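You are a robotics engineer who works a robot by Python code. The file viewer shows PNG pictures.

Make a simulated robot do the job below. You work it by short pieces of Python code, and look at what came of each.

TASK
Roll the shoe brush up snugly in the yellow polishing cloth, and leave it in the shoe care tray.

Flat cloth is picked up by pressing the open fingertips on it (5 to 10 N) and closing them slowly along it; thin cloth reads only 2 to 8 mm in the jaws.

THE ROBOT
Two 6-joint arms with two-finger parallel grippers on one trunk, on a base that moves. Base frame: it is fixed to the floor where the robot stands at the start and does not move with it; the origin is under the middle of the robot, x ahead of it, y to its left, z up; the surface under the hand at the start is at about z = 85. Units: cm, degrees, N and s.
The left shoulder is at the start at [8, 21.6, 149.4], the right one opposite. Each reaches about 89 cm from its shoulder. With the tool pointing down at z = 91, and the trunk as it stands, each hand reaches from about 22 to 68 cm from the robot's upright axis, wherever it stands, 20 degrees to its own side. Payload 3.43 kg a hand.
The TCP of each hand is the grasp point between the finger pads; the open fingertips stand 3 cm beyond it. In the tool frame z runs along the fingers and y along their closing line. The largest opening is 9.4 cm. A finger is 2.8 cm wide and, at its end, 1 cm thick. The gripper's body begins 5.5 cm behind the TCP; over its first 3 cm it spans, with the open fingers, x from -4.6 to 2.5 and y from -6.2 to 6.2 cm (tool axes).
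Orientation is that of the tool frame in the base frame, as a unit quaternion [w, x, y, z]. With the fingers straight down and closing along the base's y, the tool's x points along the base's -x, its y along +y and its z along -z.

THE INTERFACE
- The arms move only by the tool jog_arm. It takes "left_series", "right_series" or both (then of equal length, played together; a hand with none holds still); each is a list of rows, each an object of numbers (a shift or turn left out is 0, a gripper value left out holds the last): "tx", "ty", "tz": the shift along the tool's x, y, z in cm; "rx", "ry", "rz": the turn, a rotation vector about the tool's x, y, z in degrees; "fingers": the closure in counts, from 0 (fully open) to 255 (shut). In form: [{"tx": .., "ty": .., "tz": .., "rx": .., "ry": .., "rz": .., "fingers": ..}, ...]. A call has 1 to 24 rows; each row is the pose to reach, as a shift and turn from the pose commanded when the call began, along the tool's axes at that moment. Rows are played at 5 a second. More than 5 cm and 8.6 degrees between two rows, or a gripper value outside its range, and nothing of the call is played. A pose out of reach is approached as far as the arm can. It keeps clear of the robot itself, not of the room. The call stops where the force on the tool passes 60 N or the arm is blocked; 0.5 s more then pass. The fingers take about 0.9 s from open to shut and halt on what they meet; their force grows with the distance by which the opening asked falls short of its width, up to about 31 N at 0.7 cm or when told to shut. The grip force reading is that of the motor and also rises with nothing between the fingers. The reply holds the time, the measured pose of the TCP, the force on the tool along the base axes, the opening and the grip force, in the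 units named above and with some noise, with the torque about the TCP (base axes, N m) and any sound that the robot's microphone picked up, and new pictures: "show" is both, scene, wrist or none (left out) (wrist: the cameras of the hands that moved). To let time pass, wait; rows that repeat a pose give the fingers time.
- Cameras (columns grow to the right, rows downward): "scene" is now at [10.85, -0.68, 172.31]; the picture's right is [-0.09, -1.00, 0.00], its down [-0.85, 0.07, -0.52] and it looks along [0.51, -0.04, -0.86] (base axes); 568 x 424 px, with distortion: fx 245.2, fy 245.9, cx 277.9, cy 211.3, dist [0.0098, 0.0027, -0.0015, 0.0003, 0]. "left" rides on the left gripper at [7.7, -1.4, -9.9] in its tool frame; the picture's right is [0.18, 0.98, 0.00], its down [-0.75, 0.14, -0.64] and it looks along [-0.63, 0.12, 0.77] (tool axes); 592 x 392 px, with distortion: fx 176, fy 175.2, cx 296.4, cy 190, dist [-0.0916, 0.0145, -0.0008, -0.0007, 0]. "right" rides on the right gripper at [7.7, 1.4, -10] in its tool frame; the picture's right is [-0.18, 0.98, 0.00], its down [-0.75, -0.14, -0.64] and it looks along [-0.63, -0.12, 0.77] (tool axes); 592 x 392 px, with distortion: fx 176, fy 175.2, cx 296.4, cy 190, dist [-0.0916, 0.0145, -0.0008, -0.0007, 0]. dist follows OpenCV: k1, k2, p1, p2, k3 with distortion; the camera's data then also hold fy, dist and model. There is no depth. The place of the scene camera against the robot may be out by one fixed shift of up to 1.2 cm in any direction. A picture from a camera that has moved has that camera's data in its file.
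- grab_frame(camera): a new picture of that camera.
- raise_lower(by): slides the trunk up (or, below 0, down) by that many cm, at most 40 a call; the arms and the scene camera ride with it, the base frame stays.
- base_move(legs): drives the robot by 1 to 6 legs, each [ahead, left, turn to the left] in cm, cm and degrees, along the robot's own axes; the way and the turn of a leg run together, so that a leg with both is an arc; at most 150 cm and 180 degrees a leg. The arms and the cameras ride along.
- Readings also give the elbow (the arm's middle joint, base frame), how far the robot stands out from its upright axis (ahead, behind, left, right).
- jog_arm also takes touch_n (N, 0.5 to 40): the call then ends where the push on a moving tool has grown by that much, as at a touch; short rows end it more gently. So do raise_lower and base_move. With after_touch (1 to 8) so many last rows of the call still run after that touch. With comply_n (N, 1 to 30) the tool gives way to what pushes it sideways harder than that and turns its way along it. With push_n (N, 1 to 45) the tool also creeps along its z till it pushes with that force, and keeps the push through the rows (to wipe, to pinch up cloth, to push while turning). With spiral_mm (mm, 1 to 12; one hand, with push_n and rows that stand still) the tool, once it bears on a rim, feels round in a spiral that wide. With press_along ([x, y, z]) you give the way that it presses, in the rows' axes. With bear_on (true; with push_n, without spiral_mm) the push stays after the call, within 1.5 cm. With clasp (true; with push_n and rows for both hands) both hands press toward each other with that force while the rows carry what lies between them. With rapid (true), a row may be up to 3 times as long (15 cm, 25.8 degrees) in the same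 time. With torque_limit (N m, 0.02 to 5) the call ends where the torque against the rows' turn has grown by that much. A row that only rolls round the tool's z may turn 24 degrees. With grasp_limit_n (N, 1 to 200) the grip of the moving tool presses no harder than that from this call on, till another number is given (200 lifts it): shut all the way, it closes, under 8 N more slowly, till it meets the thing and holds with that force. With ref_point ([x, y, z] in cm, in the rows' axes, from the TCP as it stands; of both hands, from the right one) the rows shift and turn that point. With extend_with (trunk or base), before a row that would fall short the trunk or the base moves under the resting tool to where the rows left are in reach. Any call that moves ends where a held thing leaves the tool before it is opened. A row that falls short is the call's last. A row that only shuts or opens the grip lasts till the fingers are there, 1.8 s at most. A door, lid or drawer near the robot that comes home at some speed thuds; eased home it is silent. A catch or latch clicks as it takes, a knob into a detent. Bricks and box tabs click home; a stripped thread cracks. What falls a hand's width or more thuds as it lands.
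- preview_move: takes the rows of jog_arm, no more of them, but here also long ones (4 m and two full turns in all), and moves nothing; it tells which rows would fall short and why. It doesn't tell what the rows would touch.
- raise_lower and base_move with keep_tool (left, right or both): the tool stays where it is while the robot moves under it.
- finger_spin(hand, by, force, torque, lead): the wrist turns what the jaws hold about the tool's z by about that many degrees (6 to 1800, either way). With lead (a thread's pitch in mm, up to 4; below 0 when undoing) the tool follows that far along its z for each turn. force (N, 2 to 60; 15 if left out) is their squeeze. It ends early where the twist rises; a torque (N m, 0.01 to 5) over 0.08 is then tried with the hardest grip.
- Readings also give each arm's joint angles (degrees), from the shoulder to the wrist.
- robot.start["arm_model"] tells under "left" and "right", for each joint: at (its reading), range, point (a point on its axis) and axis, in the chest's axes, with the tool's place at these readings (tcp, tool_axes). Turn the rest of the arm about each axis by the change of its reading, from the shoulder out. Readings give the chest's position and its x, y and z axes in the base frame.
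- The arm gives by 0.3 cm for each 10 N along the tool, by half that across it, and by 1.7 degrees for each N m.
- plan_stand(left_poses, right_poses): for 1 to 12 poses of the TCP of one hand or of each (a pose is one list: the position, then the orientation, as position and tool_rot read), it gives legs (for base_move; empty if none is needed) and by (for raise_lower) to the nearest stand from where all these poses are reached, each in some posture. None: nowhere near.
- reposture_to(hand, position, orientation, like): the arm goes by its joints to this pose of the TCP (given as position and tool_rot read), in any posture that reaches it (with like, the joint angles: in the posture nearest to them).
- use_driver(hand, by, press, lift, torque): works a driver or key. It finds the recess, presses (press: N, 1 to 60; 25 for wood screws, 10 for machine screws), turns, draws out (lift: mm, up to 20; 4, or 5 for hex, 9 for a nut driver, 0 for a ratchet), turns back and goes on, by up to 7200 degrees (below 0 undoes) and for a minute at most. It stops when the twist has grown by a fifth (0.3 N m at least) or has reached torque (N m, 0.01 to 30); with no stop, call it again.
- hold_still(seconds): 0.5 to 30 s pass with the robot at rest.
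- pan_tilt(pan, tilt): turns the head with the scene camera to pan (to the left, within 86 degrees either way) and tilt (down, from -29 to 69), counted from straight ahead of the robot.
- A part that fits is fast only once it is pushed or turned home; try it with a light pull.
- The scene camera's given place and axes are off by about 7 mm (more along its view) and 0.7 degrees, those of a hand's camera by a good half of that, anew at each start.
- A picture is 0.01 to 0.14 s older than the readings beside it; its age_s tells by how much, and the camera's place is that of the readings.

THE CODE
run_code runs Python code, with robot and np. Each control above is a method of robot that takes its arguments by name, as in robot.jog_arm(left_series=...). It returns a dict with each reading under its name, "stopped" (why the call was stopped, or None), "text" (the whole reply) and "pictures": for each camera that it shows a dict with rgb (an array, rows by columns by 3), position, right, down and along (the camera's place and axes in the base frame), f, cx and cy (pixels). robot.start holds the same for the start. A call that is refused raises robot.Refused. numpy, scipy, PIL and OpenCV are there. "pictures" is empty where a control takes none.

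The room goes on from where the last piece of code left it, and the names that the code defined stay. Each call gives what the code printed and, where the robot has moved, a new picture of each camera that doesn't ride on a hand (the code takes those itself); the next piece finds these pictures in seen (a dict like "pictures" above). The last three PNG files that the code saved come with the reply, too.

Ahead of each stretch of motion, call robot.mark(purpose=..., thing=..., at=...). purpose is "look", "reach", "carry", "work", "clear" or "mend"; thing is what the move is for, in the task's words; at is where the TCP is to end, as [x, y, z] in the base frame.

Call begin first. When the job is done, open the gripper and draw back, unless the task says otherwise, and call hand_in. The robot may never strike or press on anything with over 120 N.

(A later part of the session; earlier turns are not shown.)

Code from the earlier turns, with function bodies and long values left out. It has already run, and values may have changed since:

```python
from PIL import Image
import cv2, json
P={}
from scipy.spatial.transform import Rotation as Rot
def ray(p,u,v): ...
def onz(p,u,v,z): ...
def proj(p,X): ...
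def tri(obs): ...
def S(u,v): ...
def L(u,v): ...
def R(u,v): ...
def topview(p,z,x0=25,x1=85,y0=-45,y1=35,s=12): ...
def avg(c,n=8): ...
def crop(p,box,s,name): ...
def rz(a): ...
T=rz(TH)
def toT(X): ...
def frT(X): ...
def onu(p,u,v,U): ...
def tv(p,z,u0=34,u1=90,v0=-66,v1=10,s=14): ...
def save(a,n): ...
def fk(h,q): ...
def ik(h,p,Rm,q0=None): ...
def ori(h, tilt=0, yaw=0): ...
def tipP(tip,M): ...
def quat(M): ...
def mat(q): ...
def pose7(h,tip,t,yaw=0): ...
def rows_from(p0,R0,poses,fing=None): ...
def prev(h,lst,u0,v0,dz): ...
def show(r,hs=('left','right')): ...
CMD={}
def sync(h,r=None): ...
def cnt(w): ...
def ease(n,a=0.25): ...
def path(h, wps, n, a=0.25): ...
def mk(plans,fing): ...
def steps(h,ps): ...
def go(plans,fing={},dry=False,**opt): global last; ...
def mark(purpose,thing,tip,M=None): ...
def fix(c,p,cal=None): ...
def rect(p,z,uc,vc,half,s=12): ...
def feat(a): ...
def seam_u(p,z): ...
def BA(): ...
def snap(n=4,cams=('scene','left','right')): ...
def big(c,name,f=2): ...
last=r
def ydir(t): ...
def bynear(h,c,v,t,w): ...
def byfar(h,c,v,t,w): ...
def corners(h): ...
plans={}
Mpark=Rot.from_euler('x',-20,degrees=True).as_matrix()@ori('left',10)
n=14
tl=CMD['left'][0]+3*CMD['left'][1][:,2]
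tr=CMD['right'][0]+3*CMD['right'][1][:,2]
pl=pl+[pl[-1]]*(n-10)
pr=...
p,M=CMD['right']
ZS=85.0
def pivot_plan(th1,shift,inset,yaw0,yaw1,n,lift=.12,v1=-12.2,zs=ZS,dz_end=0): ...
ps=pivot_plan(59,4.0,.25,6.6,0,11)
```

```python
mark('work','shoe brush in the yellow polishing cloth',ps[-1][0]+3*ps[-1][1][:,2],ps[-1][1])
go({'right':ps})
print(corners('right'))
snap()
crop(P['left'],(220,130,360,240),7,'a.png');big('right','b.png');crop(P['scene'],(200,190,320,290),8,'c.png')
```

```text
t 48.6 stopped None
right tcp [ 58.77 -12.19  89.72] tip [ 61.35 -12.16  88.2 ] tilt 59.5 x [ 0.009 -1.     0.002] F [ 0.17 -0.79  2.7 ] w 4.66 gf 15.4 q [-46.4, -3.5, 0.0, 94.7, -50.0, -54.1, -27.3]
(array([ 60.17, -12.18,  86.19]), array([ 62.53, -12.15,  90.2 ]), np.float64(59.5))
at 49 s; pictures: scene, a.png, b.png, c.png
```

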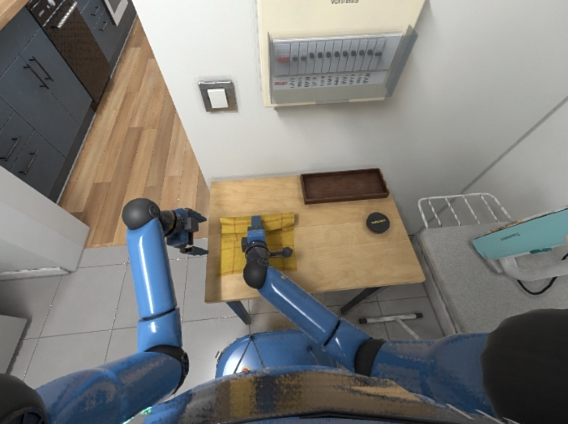

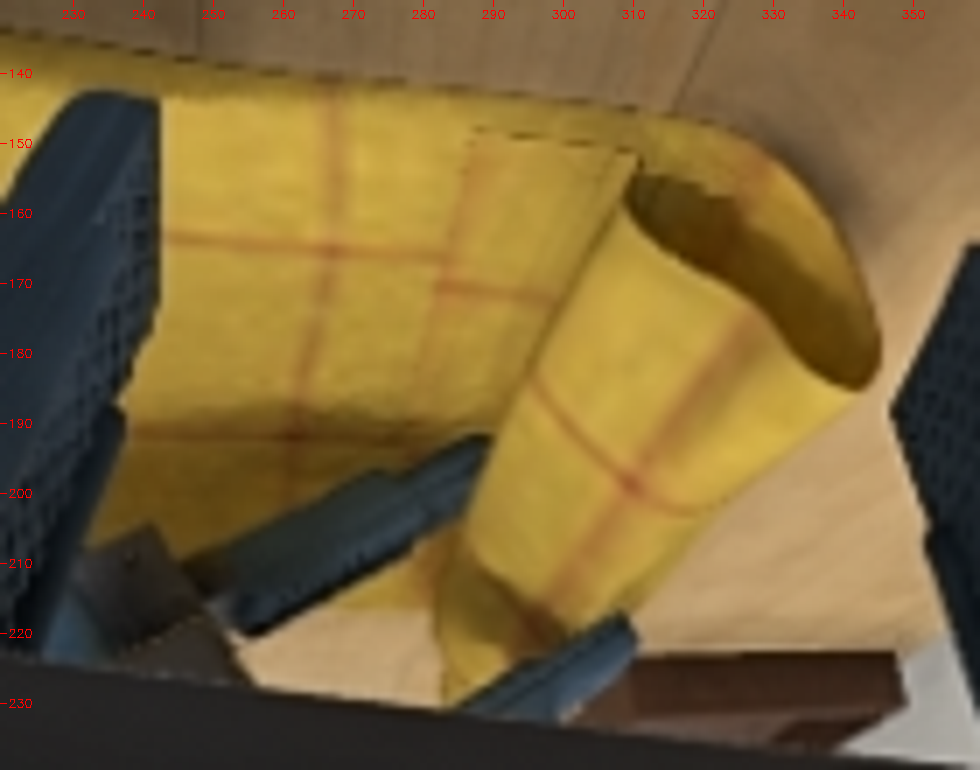

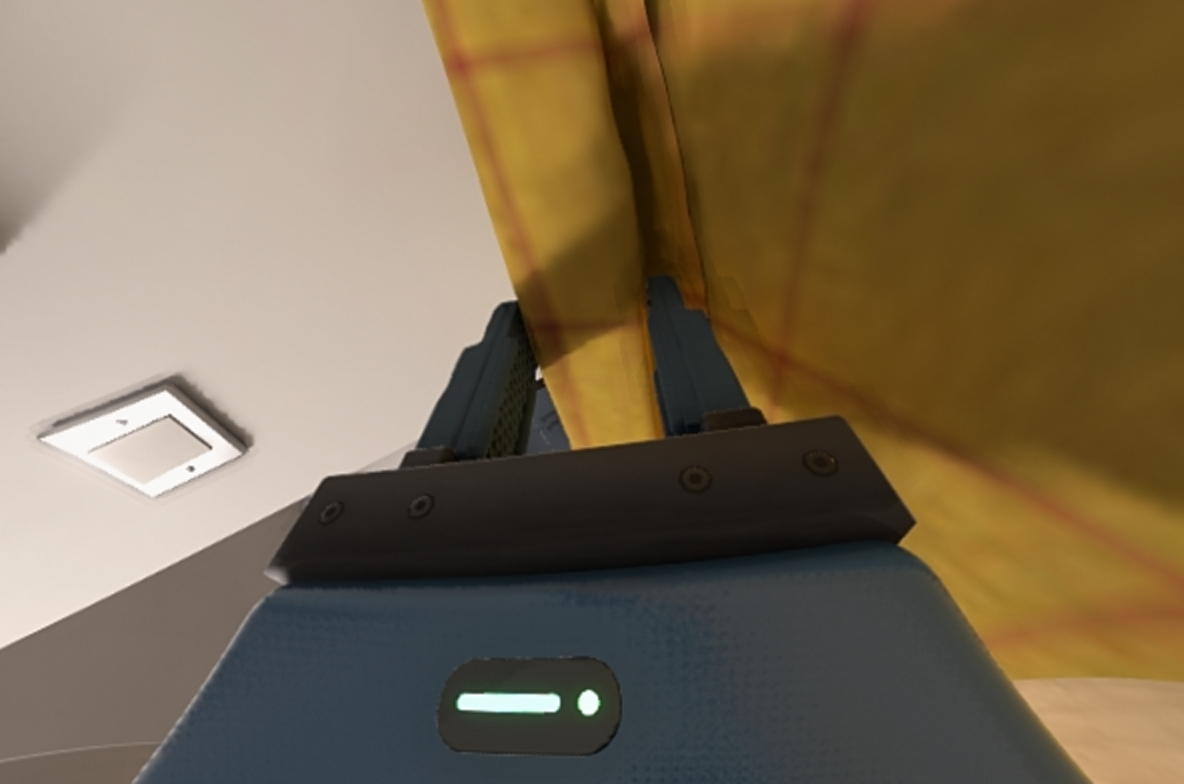

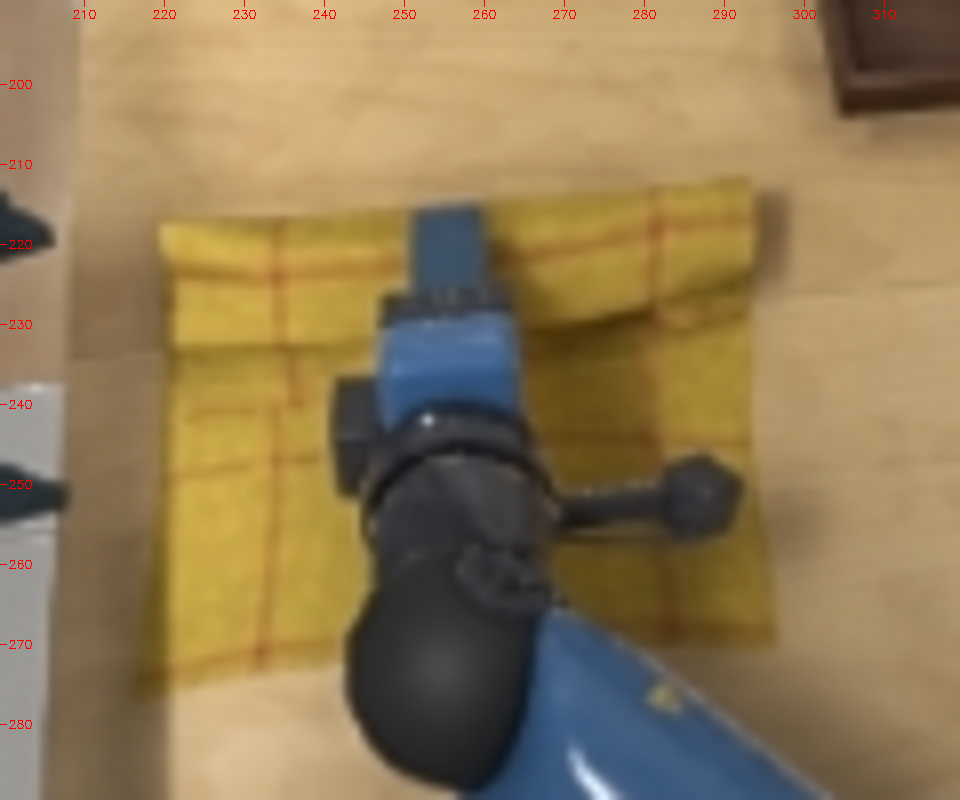

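```python
def rake(dist=3.3,dw=.55,up=.1,n=7):
    sync('right');cn,cf,t=corners('right');w=last['right_gripper_width']
    ps=[bynear('right',(cn[0],cn[2]+up*.5),cn[1],t,w+dw*.5),bynear('right',(cn[0],cn[2]+up),cn[1],t,w+dw)]
    ps+=[bynear('right',(cn[0]-dist*k,cn[2]+up+.25*k*k),cn[1],t,w+dw) for k in ease(n)]
    mark('work','shoe brush in the yellow polishing cloth',ps[-1][0]+3*ps[-1][1][:,2],ps[-1][1])
    go({'right':ps},{'right':cnt(w+dw)})
    print(corners('right'))
rake()
snap()
crop(P['left'],(220,130,360,240),7,'a.png');big('right','b.png');crop(P['scene'],(200,190,320,290),8,'c.png')
```

```text
t 50.6 stopped None
right tcp [ 55.8  -12.26  90.34] tip [ 58.37 -12.26  88.8 ] tilt 59.0 x [-0.001 -1.     0.001] F [ 0.29 -0.41  0.8 ] w 5.2 gf 0.1 q [-50.5, -6.7, 0.0, 99.1, -51.0, -58.4, -25.1]
(array([ 57.03, -12.26,  86.57]), array([ 59.71, -12.26,  91.03]), np.float64(59.0))
at 51 s; pictures: scene, a.png, b.png, c.png
```

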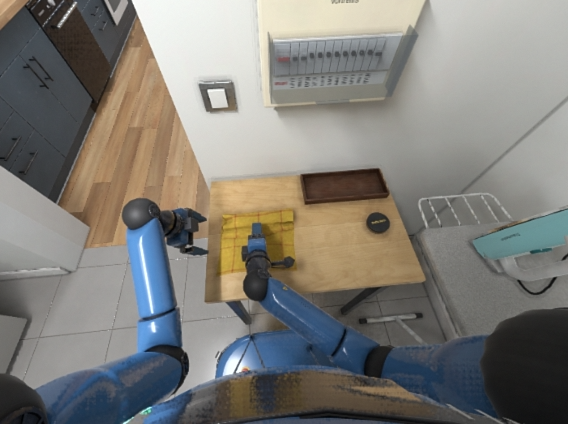

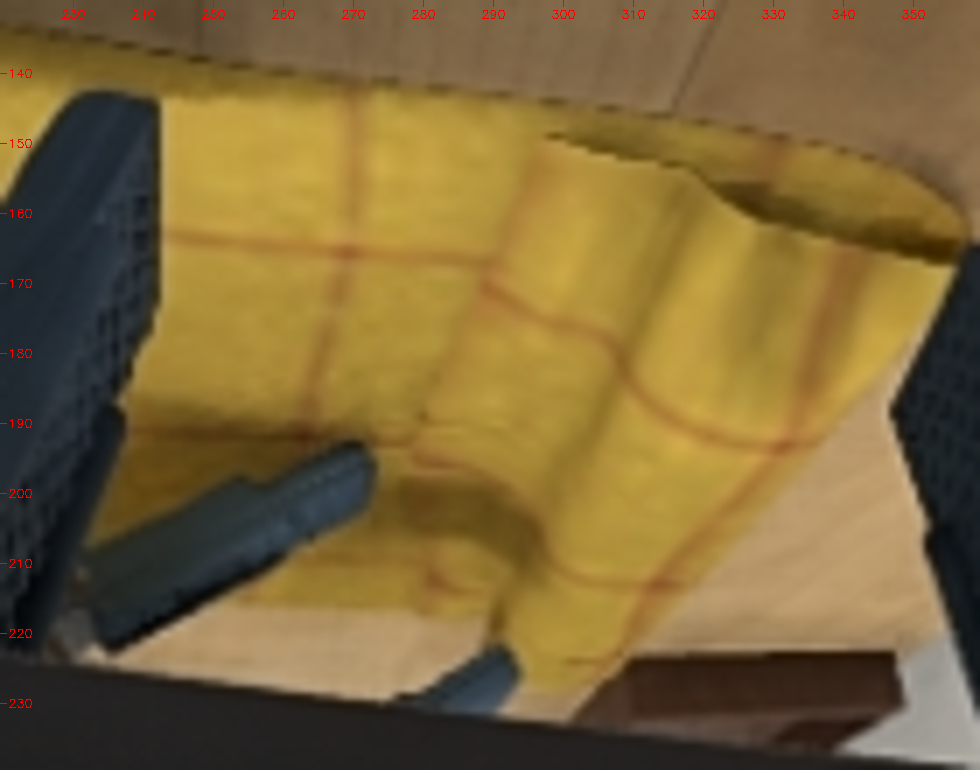

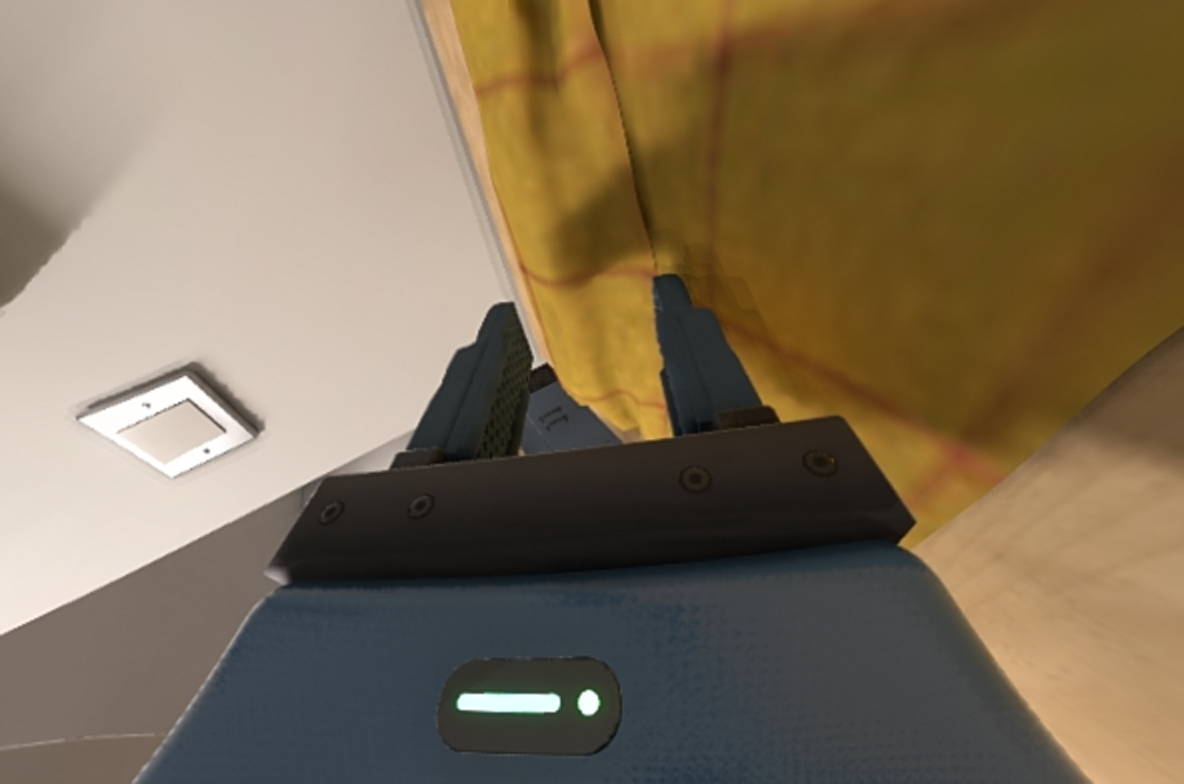

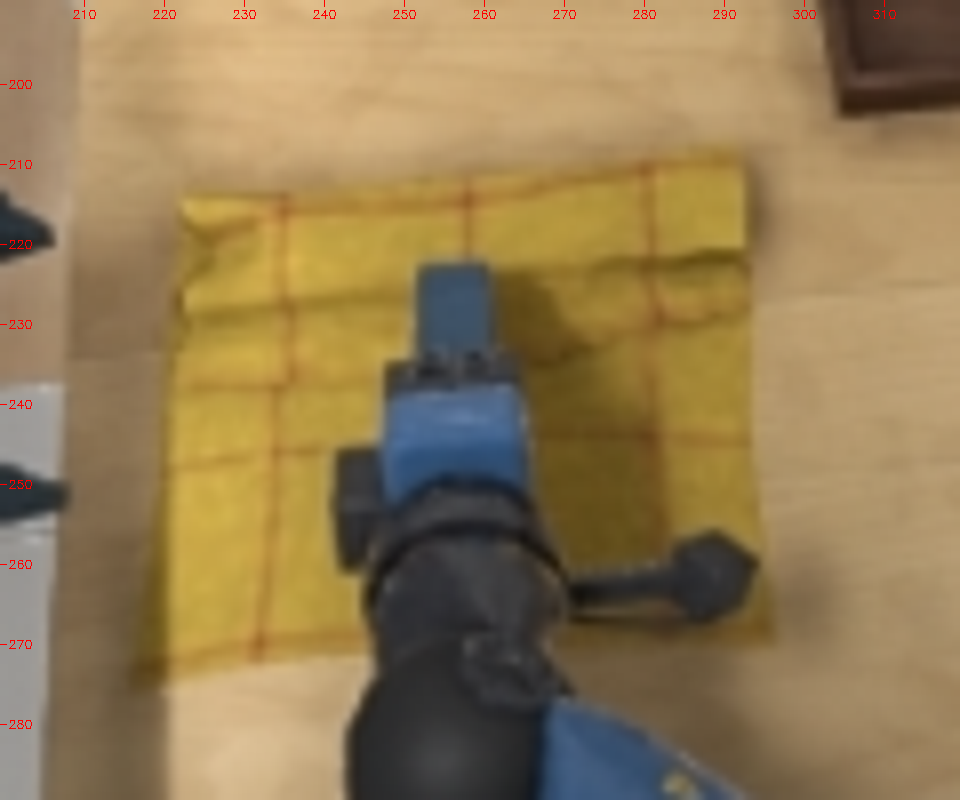

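```python
save(np.vstack([np.hstack([tv(P[c],z,44,72,-27,3,18) for c in ('scene','left','right')]) for z in (85.2,88.7)]),'c.png')
```

```text
at 51 s; pictures: c.png
```

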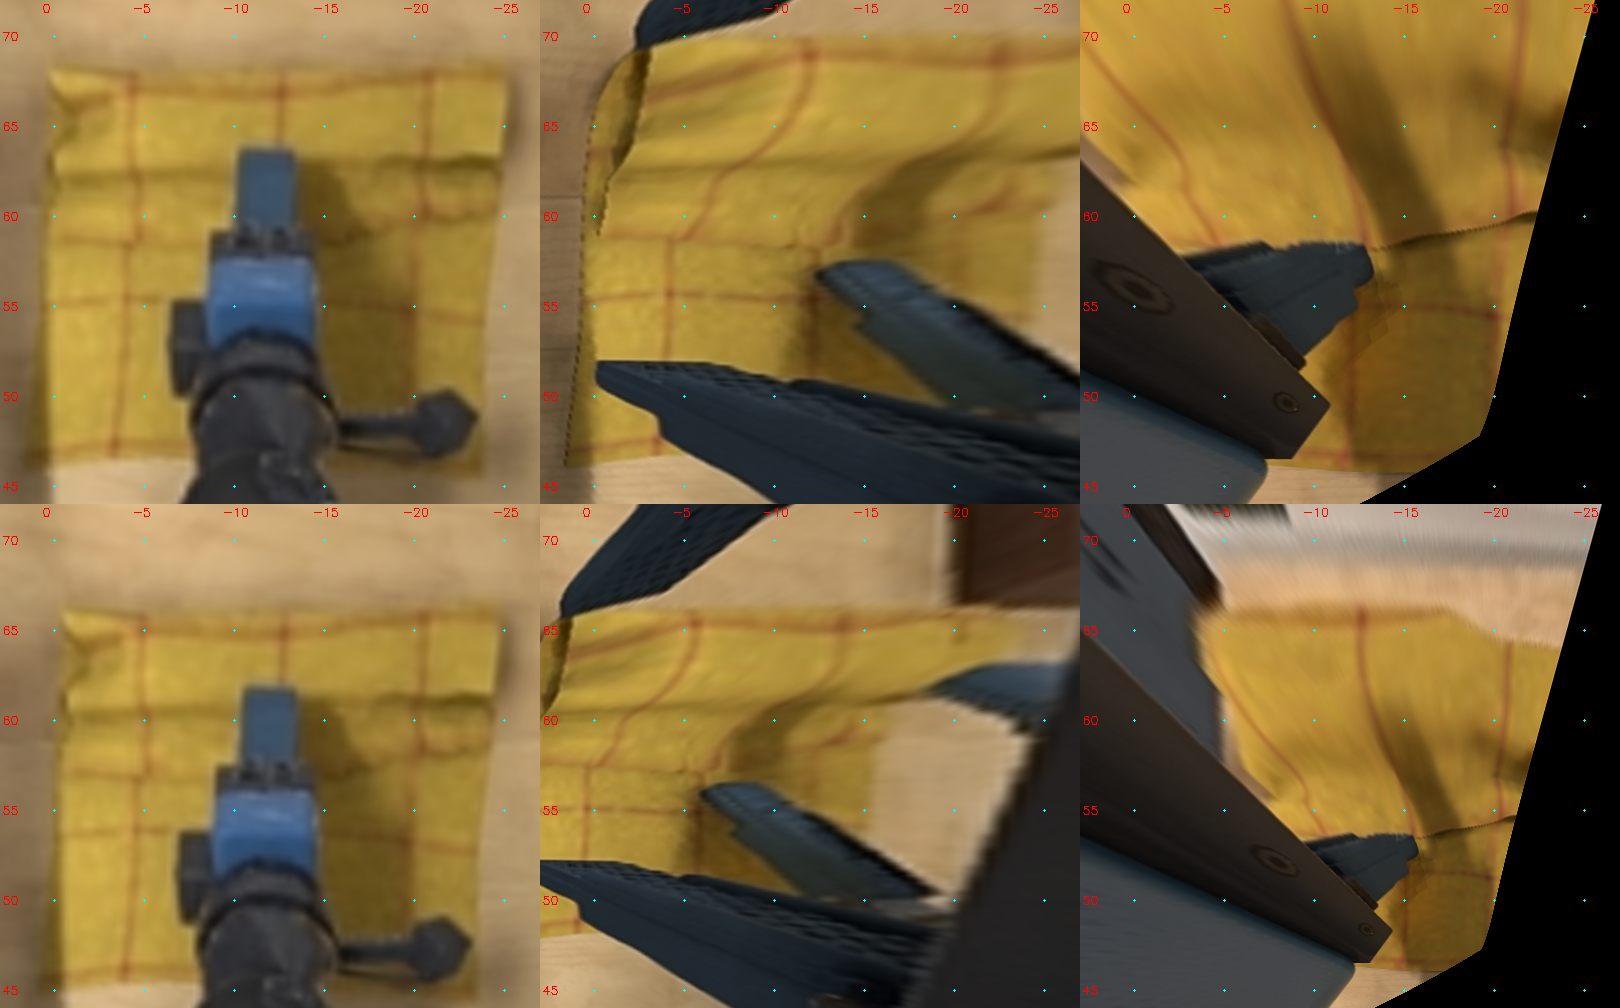

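```python
sync('right')
mark('mend','shoe brush in the yellow polishing cloth',(64.05,-12.2,87.25))
n=13
pr=path('right',[((60.6,-12.2,90.2),ori('right',33)),((63.6,-12.2,89.7),ori('right',8)),((64.05,-12.2,87.25),ori('right',0))],n)
print(steps('right',pr))
go({'right':pr},{'right':[cnt(5.7),cnt(6.2),cnt(6.7)]+[cnt(6.7)]*(n-3)})
snap()
crop(P['left'],(220,130,370,240),7,'a.png');save(tv(P['right'],88.7,54,72,-24,-4,30),'b.png')
```

```text
(np.float64(1.29), np.float64(5.54))
t 53.6 stopped None
right tcp [ 64.03 -12.11  90.03] tip [ 64.03 -12.1   87.03] tilt -0.1 x [-0.002 -1.    -0.002] F [-0.25 -0.13 -0.7 ] w 6.69 gf 0.1 q [-27.9, 27.2, 0.0, 72.2, 0.1, -99.4, -61.9]
at 54 s; pictures: scene, a.png, b.png
```

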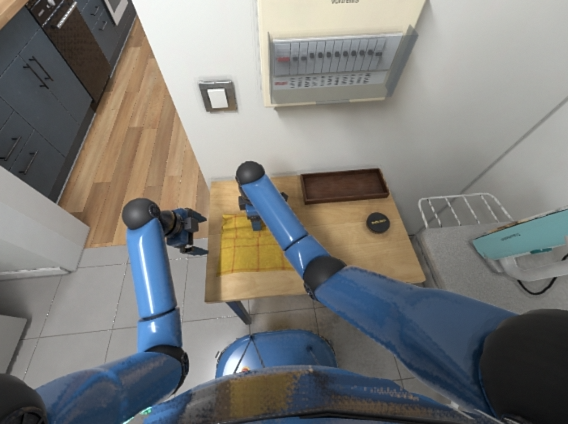

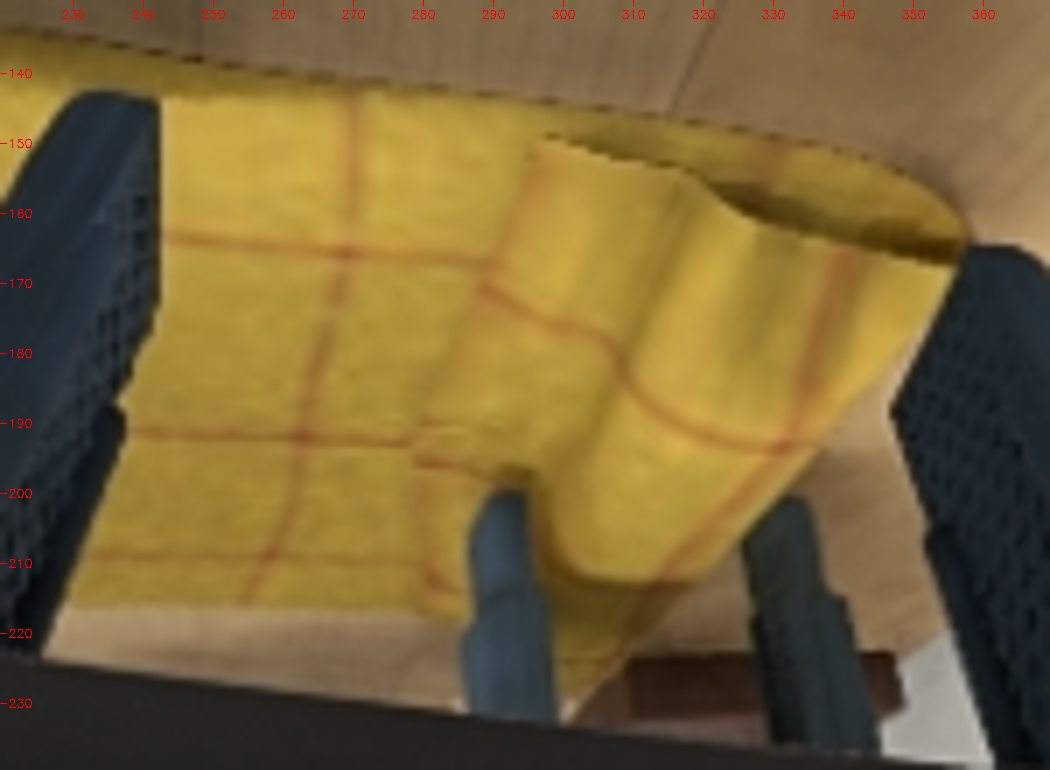

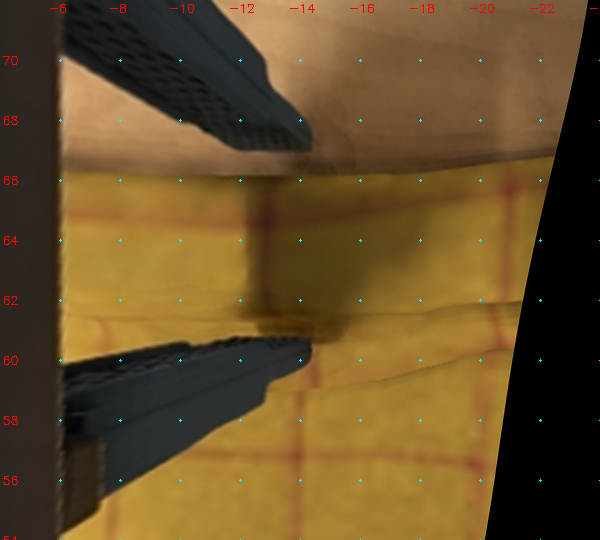

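```python
sync('right')
p,M=CMD['right']
ps=[(p+np.array([-.05,-.1,.2]),M)]*3
go({'right':ps},{'right':[cnt(6.0),cnt(5.3),255]},grasp_limit_n=14)
sync('right')
ps=pivot_plan(57,0.0,.2,0,0,10,lift=.05)
mark('work','shoe brush in the yellow polishing cloth',ps[-1][0]+3*ps[-1][1][:,2],ps[-1][1])
go({'right':ps})
print(corners('right'))
snap()
crop(P['left'],(220,130,370,240),7,'a.png');big('right','b.png')
```

```text
t 55.7 stopped None
right tcp [ 64.06 -12.13  90.3 ] tip [ 64.07 -12.13  87.3 ] tilt 0.3 x [-0.002 -1.    -0.001] F [0.66 0.11 1.5 ] w 4.56 gf 12.2 q [-27.9, 27.1, 0.0, 72.8, -0.1, -99.7, -61.9]
pivot [ 62.   -12.13  85.  ] -> [ 62.   -12.2   85.05] h0 2.29 near inner corner end [ 59.97 -12.2   86.13] outer z 85.29
t 58.1 stopped None
right tcp [ 58.74 -12.25  90.  ] tip [ 61.26 -12.26  88.36] tilt 57.0 x [-0.001 -1.     0.002] F [-0.87 -0.77  3.4 ] w 4.67 gf 15.2 q [-46.2, -3.4, 0.0, 96.3, -46.6, -56.6, -30.3]
(array([ 59.99, -12.26,  86.41]), array([ 62.53, -12.26,  90.32]), np.float64(57.0))
at 58 s; pictures: scene, a.png, b.png
```

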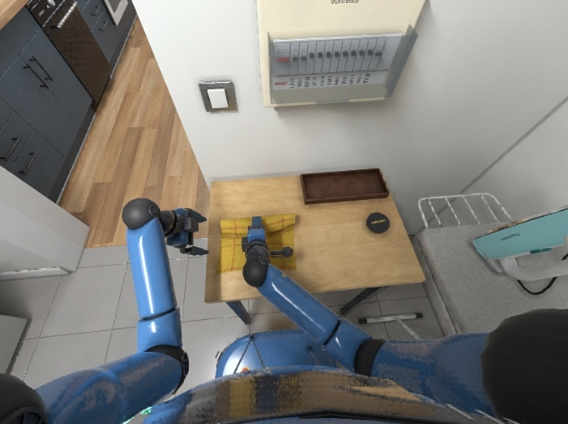

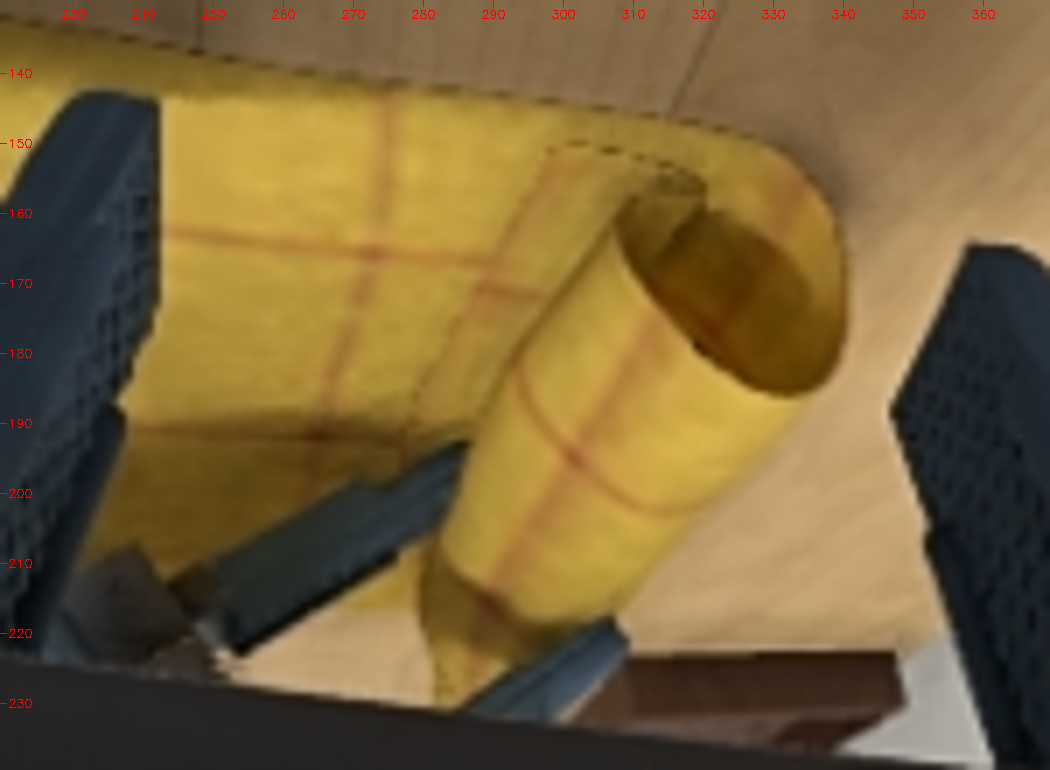

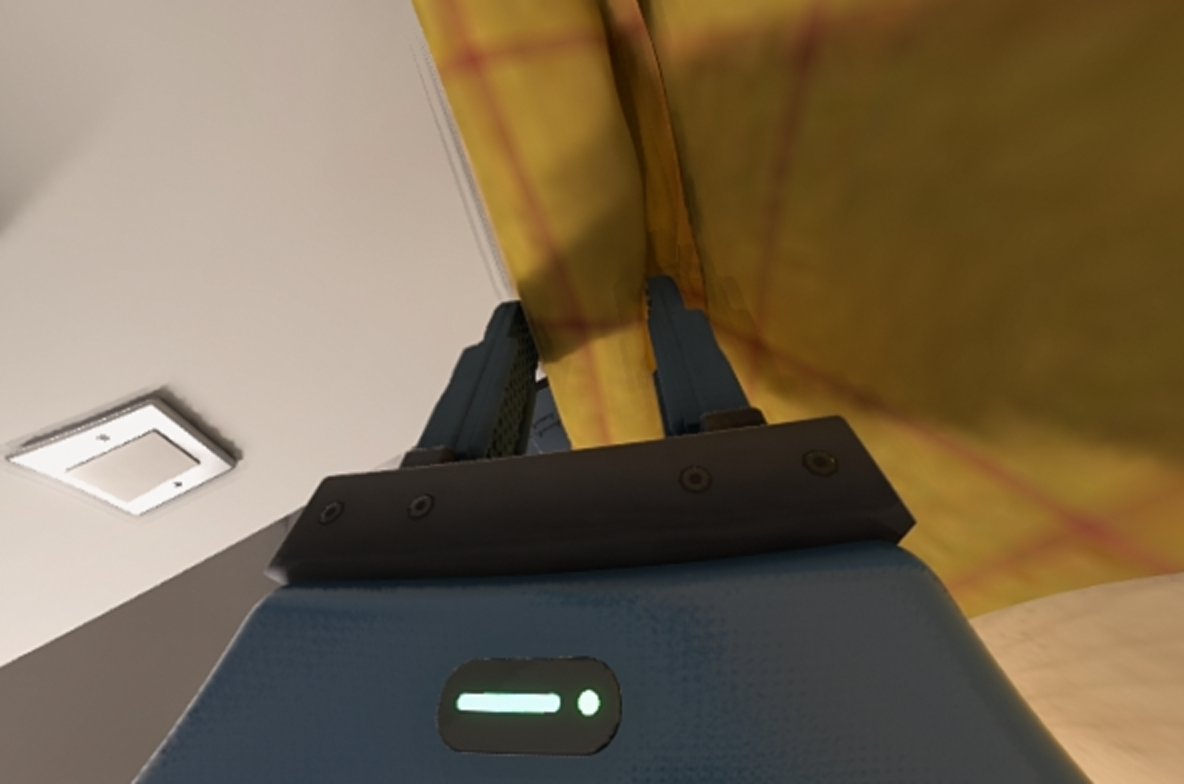

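```python
def rake2(Q,rad,phi1,t1,dw=.42,n=7,w1=None):
    sync('right');w=last['right_gripper_width']+dw
    cn,cf,t=corners('right');F=cf+ydir(t)*dw/2
    ps=[CMD['right']]
    phi0=np.degrees(np.arctan2(F[2]-Q[1],F[0]-Q[0]));r0=np.hypot(F[2]-Q[1],F[0]-Q[0])
    for k in ease(n):
        ph=np.radians(phi0+(phi1-phi0)*k);r=r0+(rad-r0)*min(1,3*k)
        ps.append(byfar('right',(Q[0]+r*np.cos(ph),Q[1]+r*np.sin(ph)),cf[1],t+(t1-t)*k,w))
    print('phi0',round(phi0,1),'r0',round(r0,2),'near outer z',[round(float((p+3*M[:,2]+M[:,1]*(w/2+1))[2]),2) for p,M in ps])
    mark('work','shoe brush in the yellow polishing cloth',ps[-1][0]+3*ps[-1][1][:,2],ps[-1][1])
    go({'right':ps},{'right':cnt(w)})
    print(corners('right'))
rake2((62.0,85.3),5.05,113,45)
snap()
crop(P['left'],(220,130,370,240),7,'a.png');big('right','b.png');crop(P['scene'],(200,190,320,290),8,'c.png')
```

```text
phi0 82.9 r0 5.24 near outer z [85.39, 85.42, 85.47, 85.53, 85.6, 85.64, 85.65, 85.64]
t 60.5 stopped None
right tcp [ 55.98 -12.34  89.96] tip [ 58.1  -12.33  87.84] tilt 45.0 x [ 0.005 -1.    -0.   ] F [-0.29  0.41 -0.5 ] w 5.07 gf 0.1 q [-46.0, -3.6, 0.0, 102.6, -33.3, -67.8, -40.1]
(array([ 56.31, -12.34,  86.05]), array([ 59.89, -12.32,  89.63]), np.float64(45.0))
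at 60 s; pictures: scene, a.png, b.png, c.png
```

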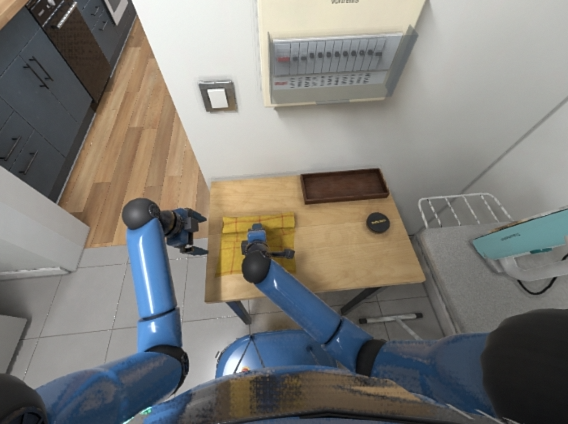

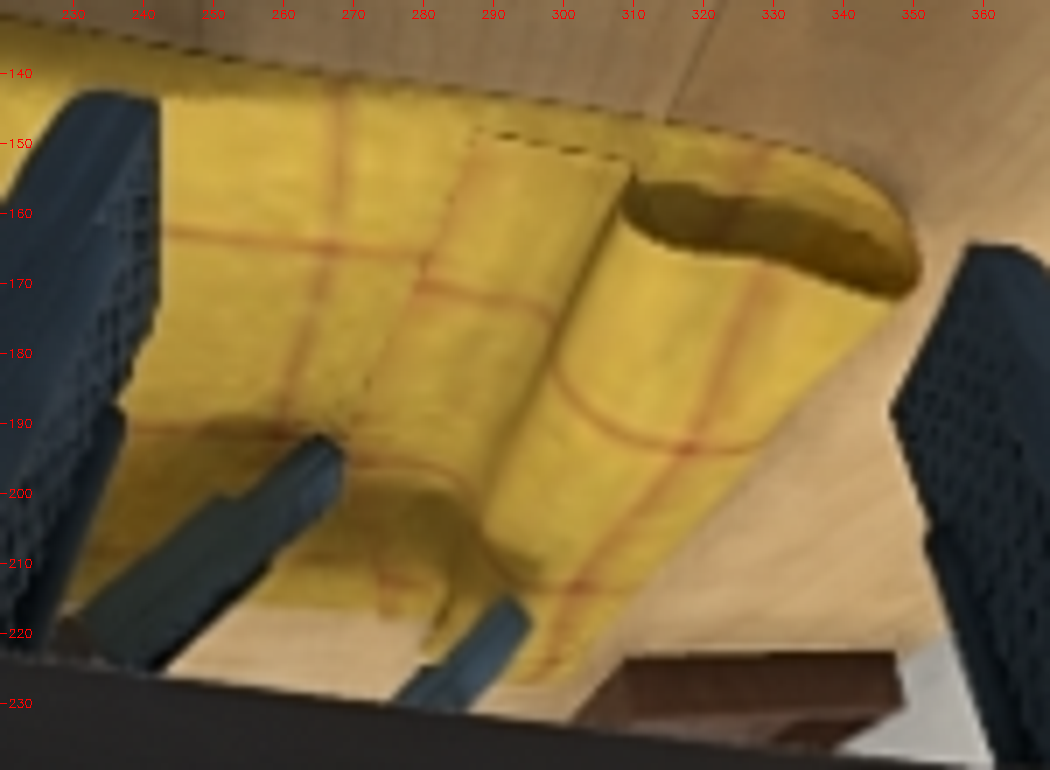

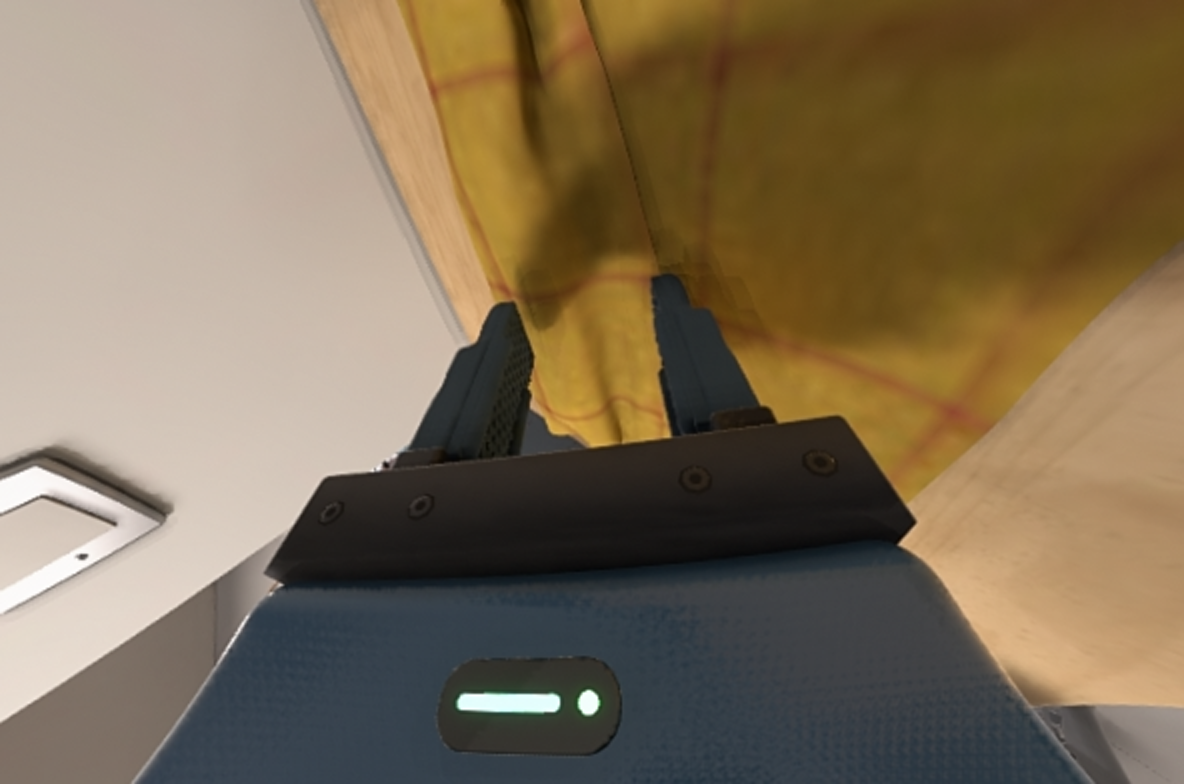

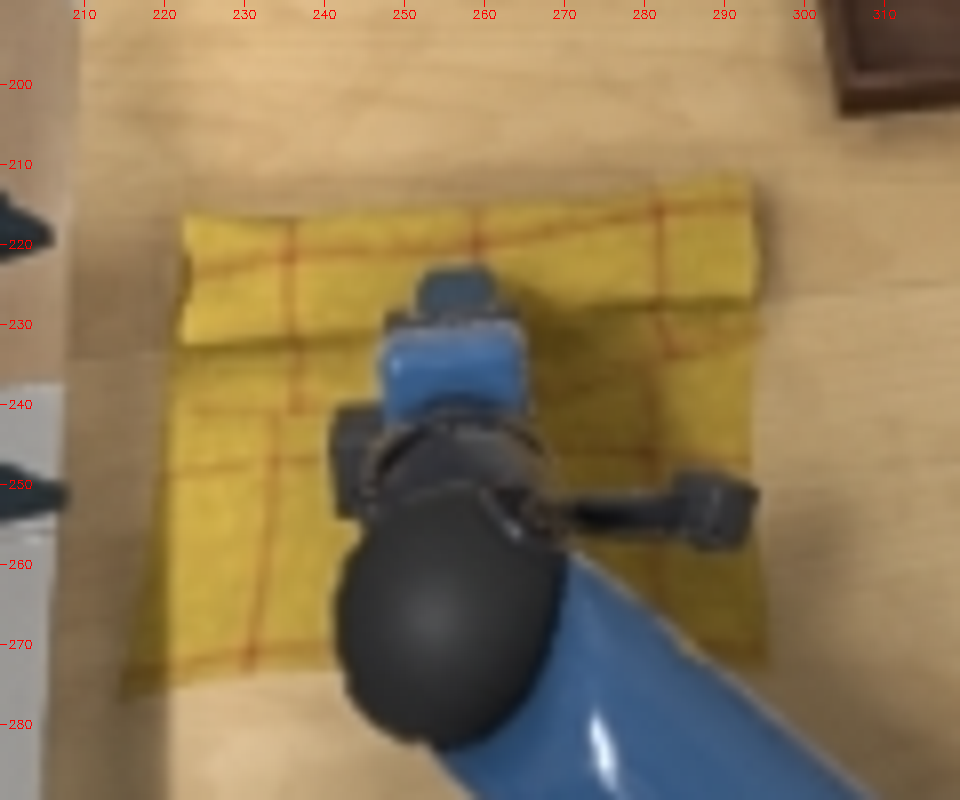

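```python
save(np.vstack([np.hstack([tv(P[c],z,44,72,-27,3,18) for c in ('scene','left','right')]) for z in (85.2,88.7)]),'c.png')
```

```text
at 60 s; pictures: c.png
```

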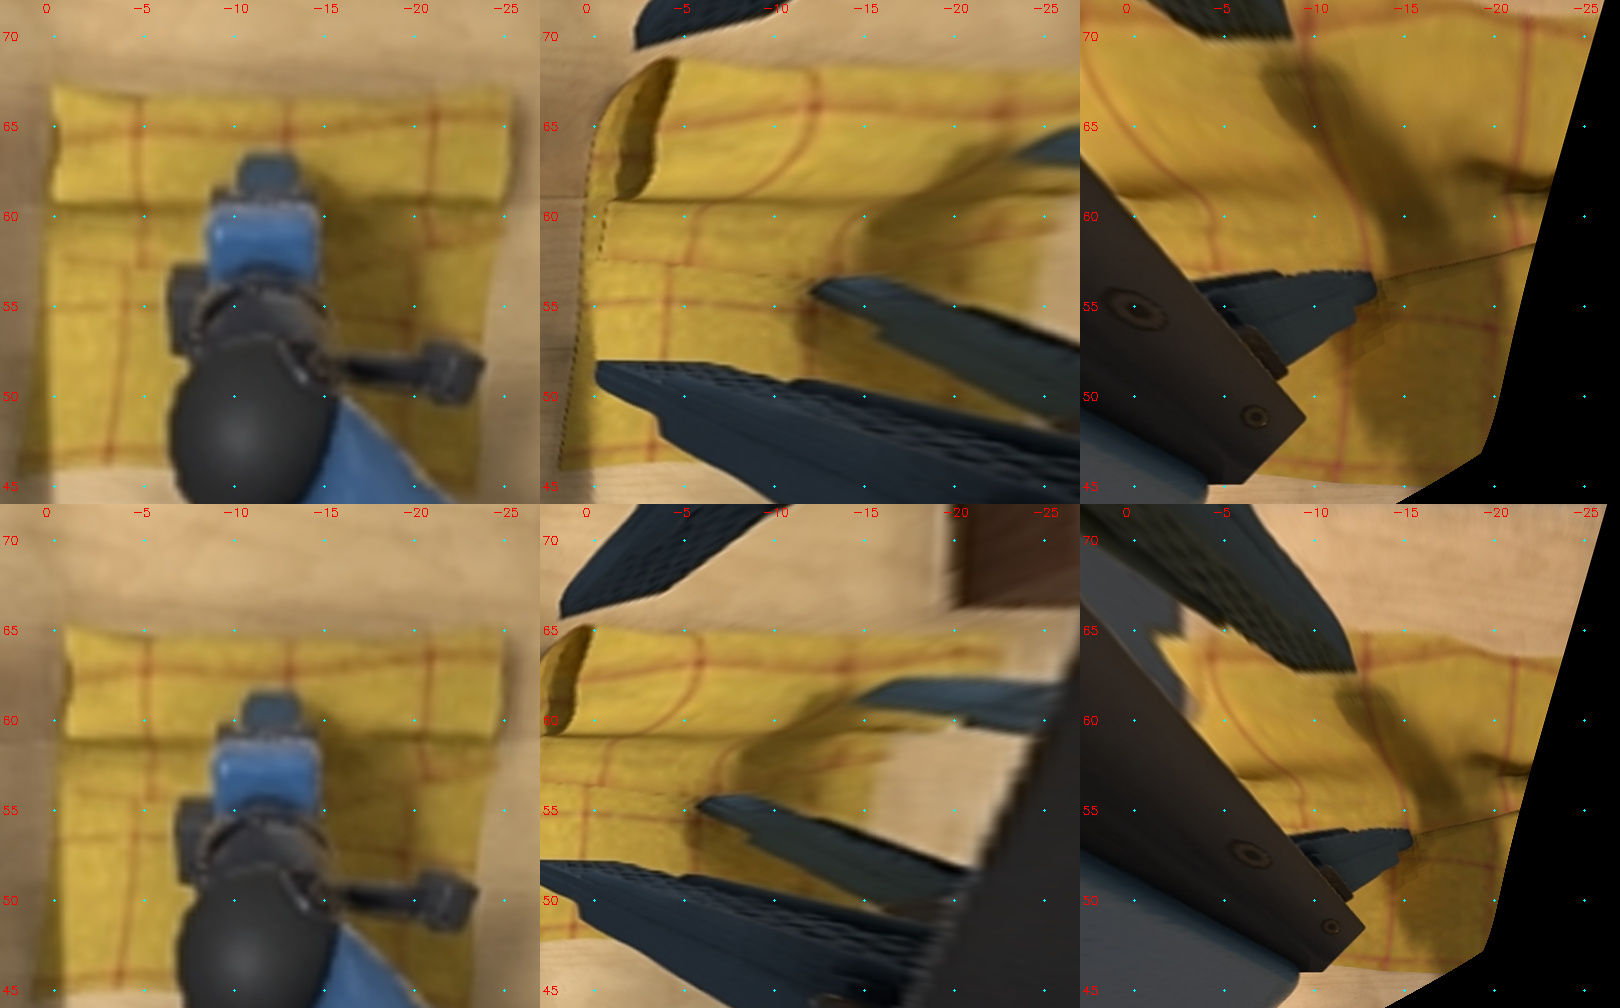

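```python
pl_=P['left']
def onv(p,a,b,V):
    o,d=ray(p,a,b);o=T.T@o;d=T.T@d;return (o+d*(V-o[1])/d[1]).round(2)
def cp(x,y): return 220+x/7-.5,130+y/7-.5
print('cam',toT(pl_['position']))
for n,q,V in [('rear sil',(700,515),-6),('rear sil',(660,565),-8),('rear sil',(625,610),-10.5),('front sil',(470,445),-7),('front sil',(440,545),-12.5),('far tip',(612,618),-11),('far tip outer',(630,645),-11),('near tip',(468,440),-11),('red cross',(490,600),-12.5),('red cross L',(575,460),-4.6)]:
    print(n,onv(pl_,*cp(*q),V))
for phi in (-15,0,15):
    th=57+phi;c=np.array([61.26,0,88.36])+.55*ydir(57+90)
    cs_={'near-top':(-2.28,.7),'far-top':(2.28,.7),'far-bot':(2.2,-2.85),'near-bot':(-2.2,-2.85)}
    print('phi',phi)
    for n,(a,b) in cs_.items():
        X=c+a*ydir(th)+b*ydir(th+90)
        print('  ',n,X.round(2),[((proj(pl_,T@(X+[0,v,0]))[0]+.5-[220,130])*7).round(0) for v in (-7,-12.5,-17.5)])
```

```text
cam [ 53.14  16.26 100.79]
rear sil [63.27 -6.   90.22]
rear sil [62.99 -8.   90.53]
rear sil [ 62.92 -10.5   90.66]
front sil [58.59 -7.   88.1 ]
front sil [ 58.88 -12.5   88.08]
far tip [ 62.74 -11.    90.68]
far tip outer [ 63.11 -11.    91.38]
near tip [ 59.49 -11.    85.78]
red cross [ 60.07 -12.5   89.6 ]
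red cross L [60.15 -4.6  89.69]
phi -15
   near-top [58.64  0.   87.65] [array([470., 427.]), array([430., 530.]), array([402., 600.])]
   far-top [62.02  0.   90.71] [array([634., 555.]), array([569., 640.]), array([524., 698.])]
   far-bot [64.34  0.   88.01] [array([713., 448.]), array([640., 544.]), array([590., 610.])]
   near-bot [61.07  0.   85.07] [array([564., 335.]), array([512., 445.]), array([477., 522.])]
phi 0
   near-top [58.97  0.   87.13] [array([483., 407.]), array([441., 512.]), array([413., 584.])]
   far-top [61.45  0.   90.95] [array([611., 565.]), array([548., 650.]), array([505., 707.])]
   far-bot [64.39  0.   88.95] [array([721., 484.]), array([647., 576.]), array([595., 640.])]
   near-bot [61.99  0.   85.26] [array([602., 344.]), array([546., 452.]), array([506., 528.])]
phi 15
   near-top [59.43  0.   86.71] [array([502., 392.]), array([458., 498.]), array([427., 571.])]
   far-top [60.84  0.   91.04] [array([584., 569.]), array([525., 654.]), array([485., 711.])]
   far-bot [64.19  0.   89.87] [array([720., 521.]), array([644., 609.]), array([592., 669.])]
   near-bot [62.83  0.   85.69] [array([638., 361.]), array([577., 467.]), array([534., 540.])]
at 60 s; pictures: none, as the robot has not moved
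```

```python
sync('right')
mark('mend','shoe brush in the yellow polishing cloth',(62.45,-12.3,86.95),ori('right',-12))
n=13
pr=path('right',[((59.3,-12.3,89.6),ori('right',27)),((62.3,-12.3,89.7),ori('right',0)),((62.55,-12.3,87.0),ori('right',-12))],n)
print(steps('right',pr))
go({'right':pr},{'right':[cnt(5.6),cnt(6.1),cnt(6.7)]+[cnt(6.7)]*(n-3)})
print(corners('right'))
snap()
crop(P['left'],(220,130,370,240),7,'a.png');save(tv(P['right'],88.6,54,72,-24,-4,30),'b.png')
```

```text
(np.float64(1.15), np.float64(5.35))
t 63.5 stopped None
right tcp [ 63.12 -12.29  89.96] tip [ 62.49 -12.29  87.03] tilt -12.1 x [-0.001 -1.     0.001] F [ 0.28  0.54 -1.1 ] w 6.71 gf 0.0 q [-26.1, 32.9, 0.0, 61.7, 5.4, -105.4, -62.9]
(array([ 59.21, -12.28,  87.73]), array([ 65.77, -12.29,  86.32]), np.float64(-12.1))
at 63 s; pictures: scene, a.png, b.png
```

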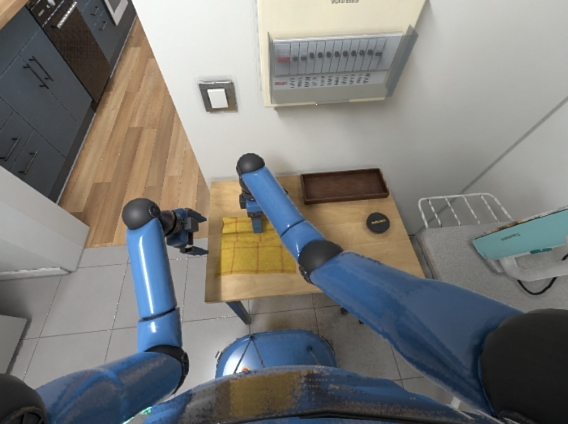

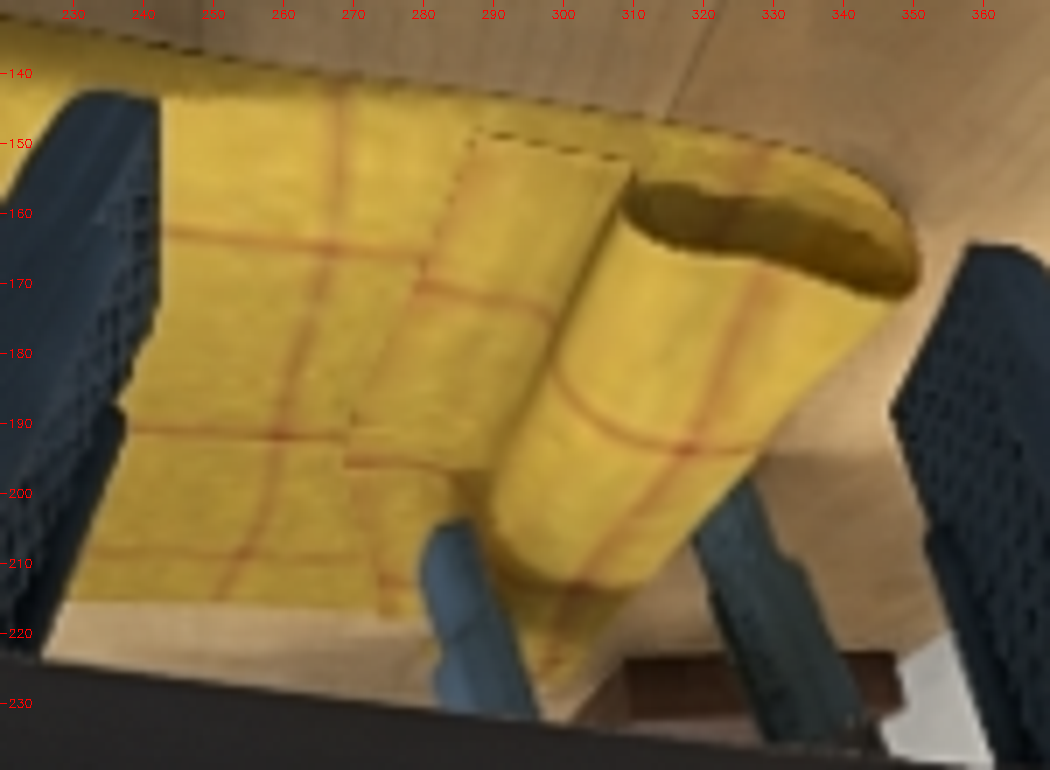

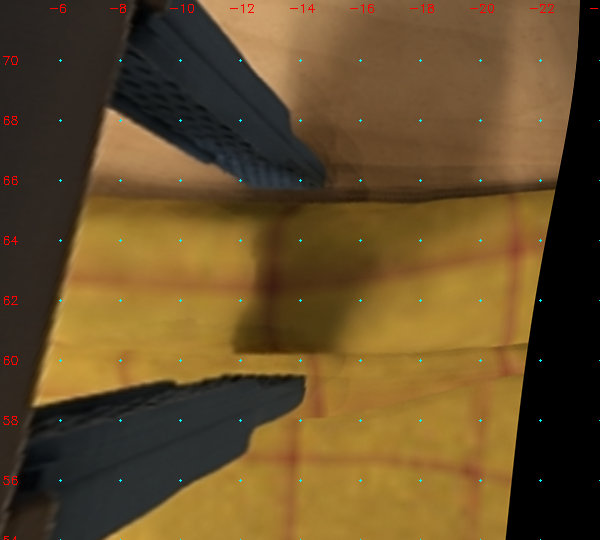

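```python
sync('right')
p,M=CMD['right']
ps=[(p+np.array([0,0,-.15]),M)]*3
go({'right':ps},{'right':[cnt(6.0),cnt(5.4),255]},grasp_limit_n=12)
print(corners('right'))
def overlay(th,Q,name,a=4.3,b=3.3,box=(220,130,370,240),s=7,cam='left'):
    im=np.array(Image.fromarray(P[cam]['rgb']).crop(box).resize(((box[2]-box[0])*s,(box[3]-box[1])*s),Image.BICUBIC))
    Q=np.array([Q[0],0,Q[1]]);cs_=[Q,Q+a*ydir(th),Q+a*ydir(th)+b*ydir(th+90),Q+b*ydir(th+90)]
    for v in (-7,-12.3,-17.6):
        uv=(proj(P[cam],np.array([T@(c+[0,v,0]) for c in cs_]))+.5-box[:2])*s
        cv2.polylines(im,[uv.round().astype(np.int32)],True,(0,0,255),1)
    save(im,name)
snap()
overlay(0,(60.35,85.15),'a.png');save(tv(P['right'],88.6,54,72,-24,-4,30),'b.png')
```

```text
t 65.1 stopped None
right tcp [ 63.26 -12.28  89.97] tip [ 62.63 -12.28  87.04] tilt -12.1 x [-0.001 -1.     0.001] F [ 0.05 -0.85  1.8 ] w 4.76 gf 10.5 q [-26.1, 33.2, 0.0, 61.1, 5.4, -105.2, -62.9]
(array([ 60.3 , -12.28,  87.53]), array([ 64.96, -12.28,  86.54]), np.float64(-12.1))
at 65 s; pictures: scene, a.png, b.png
```

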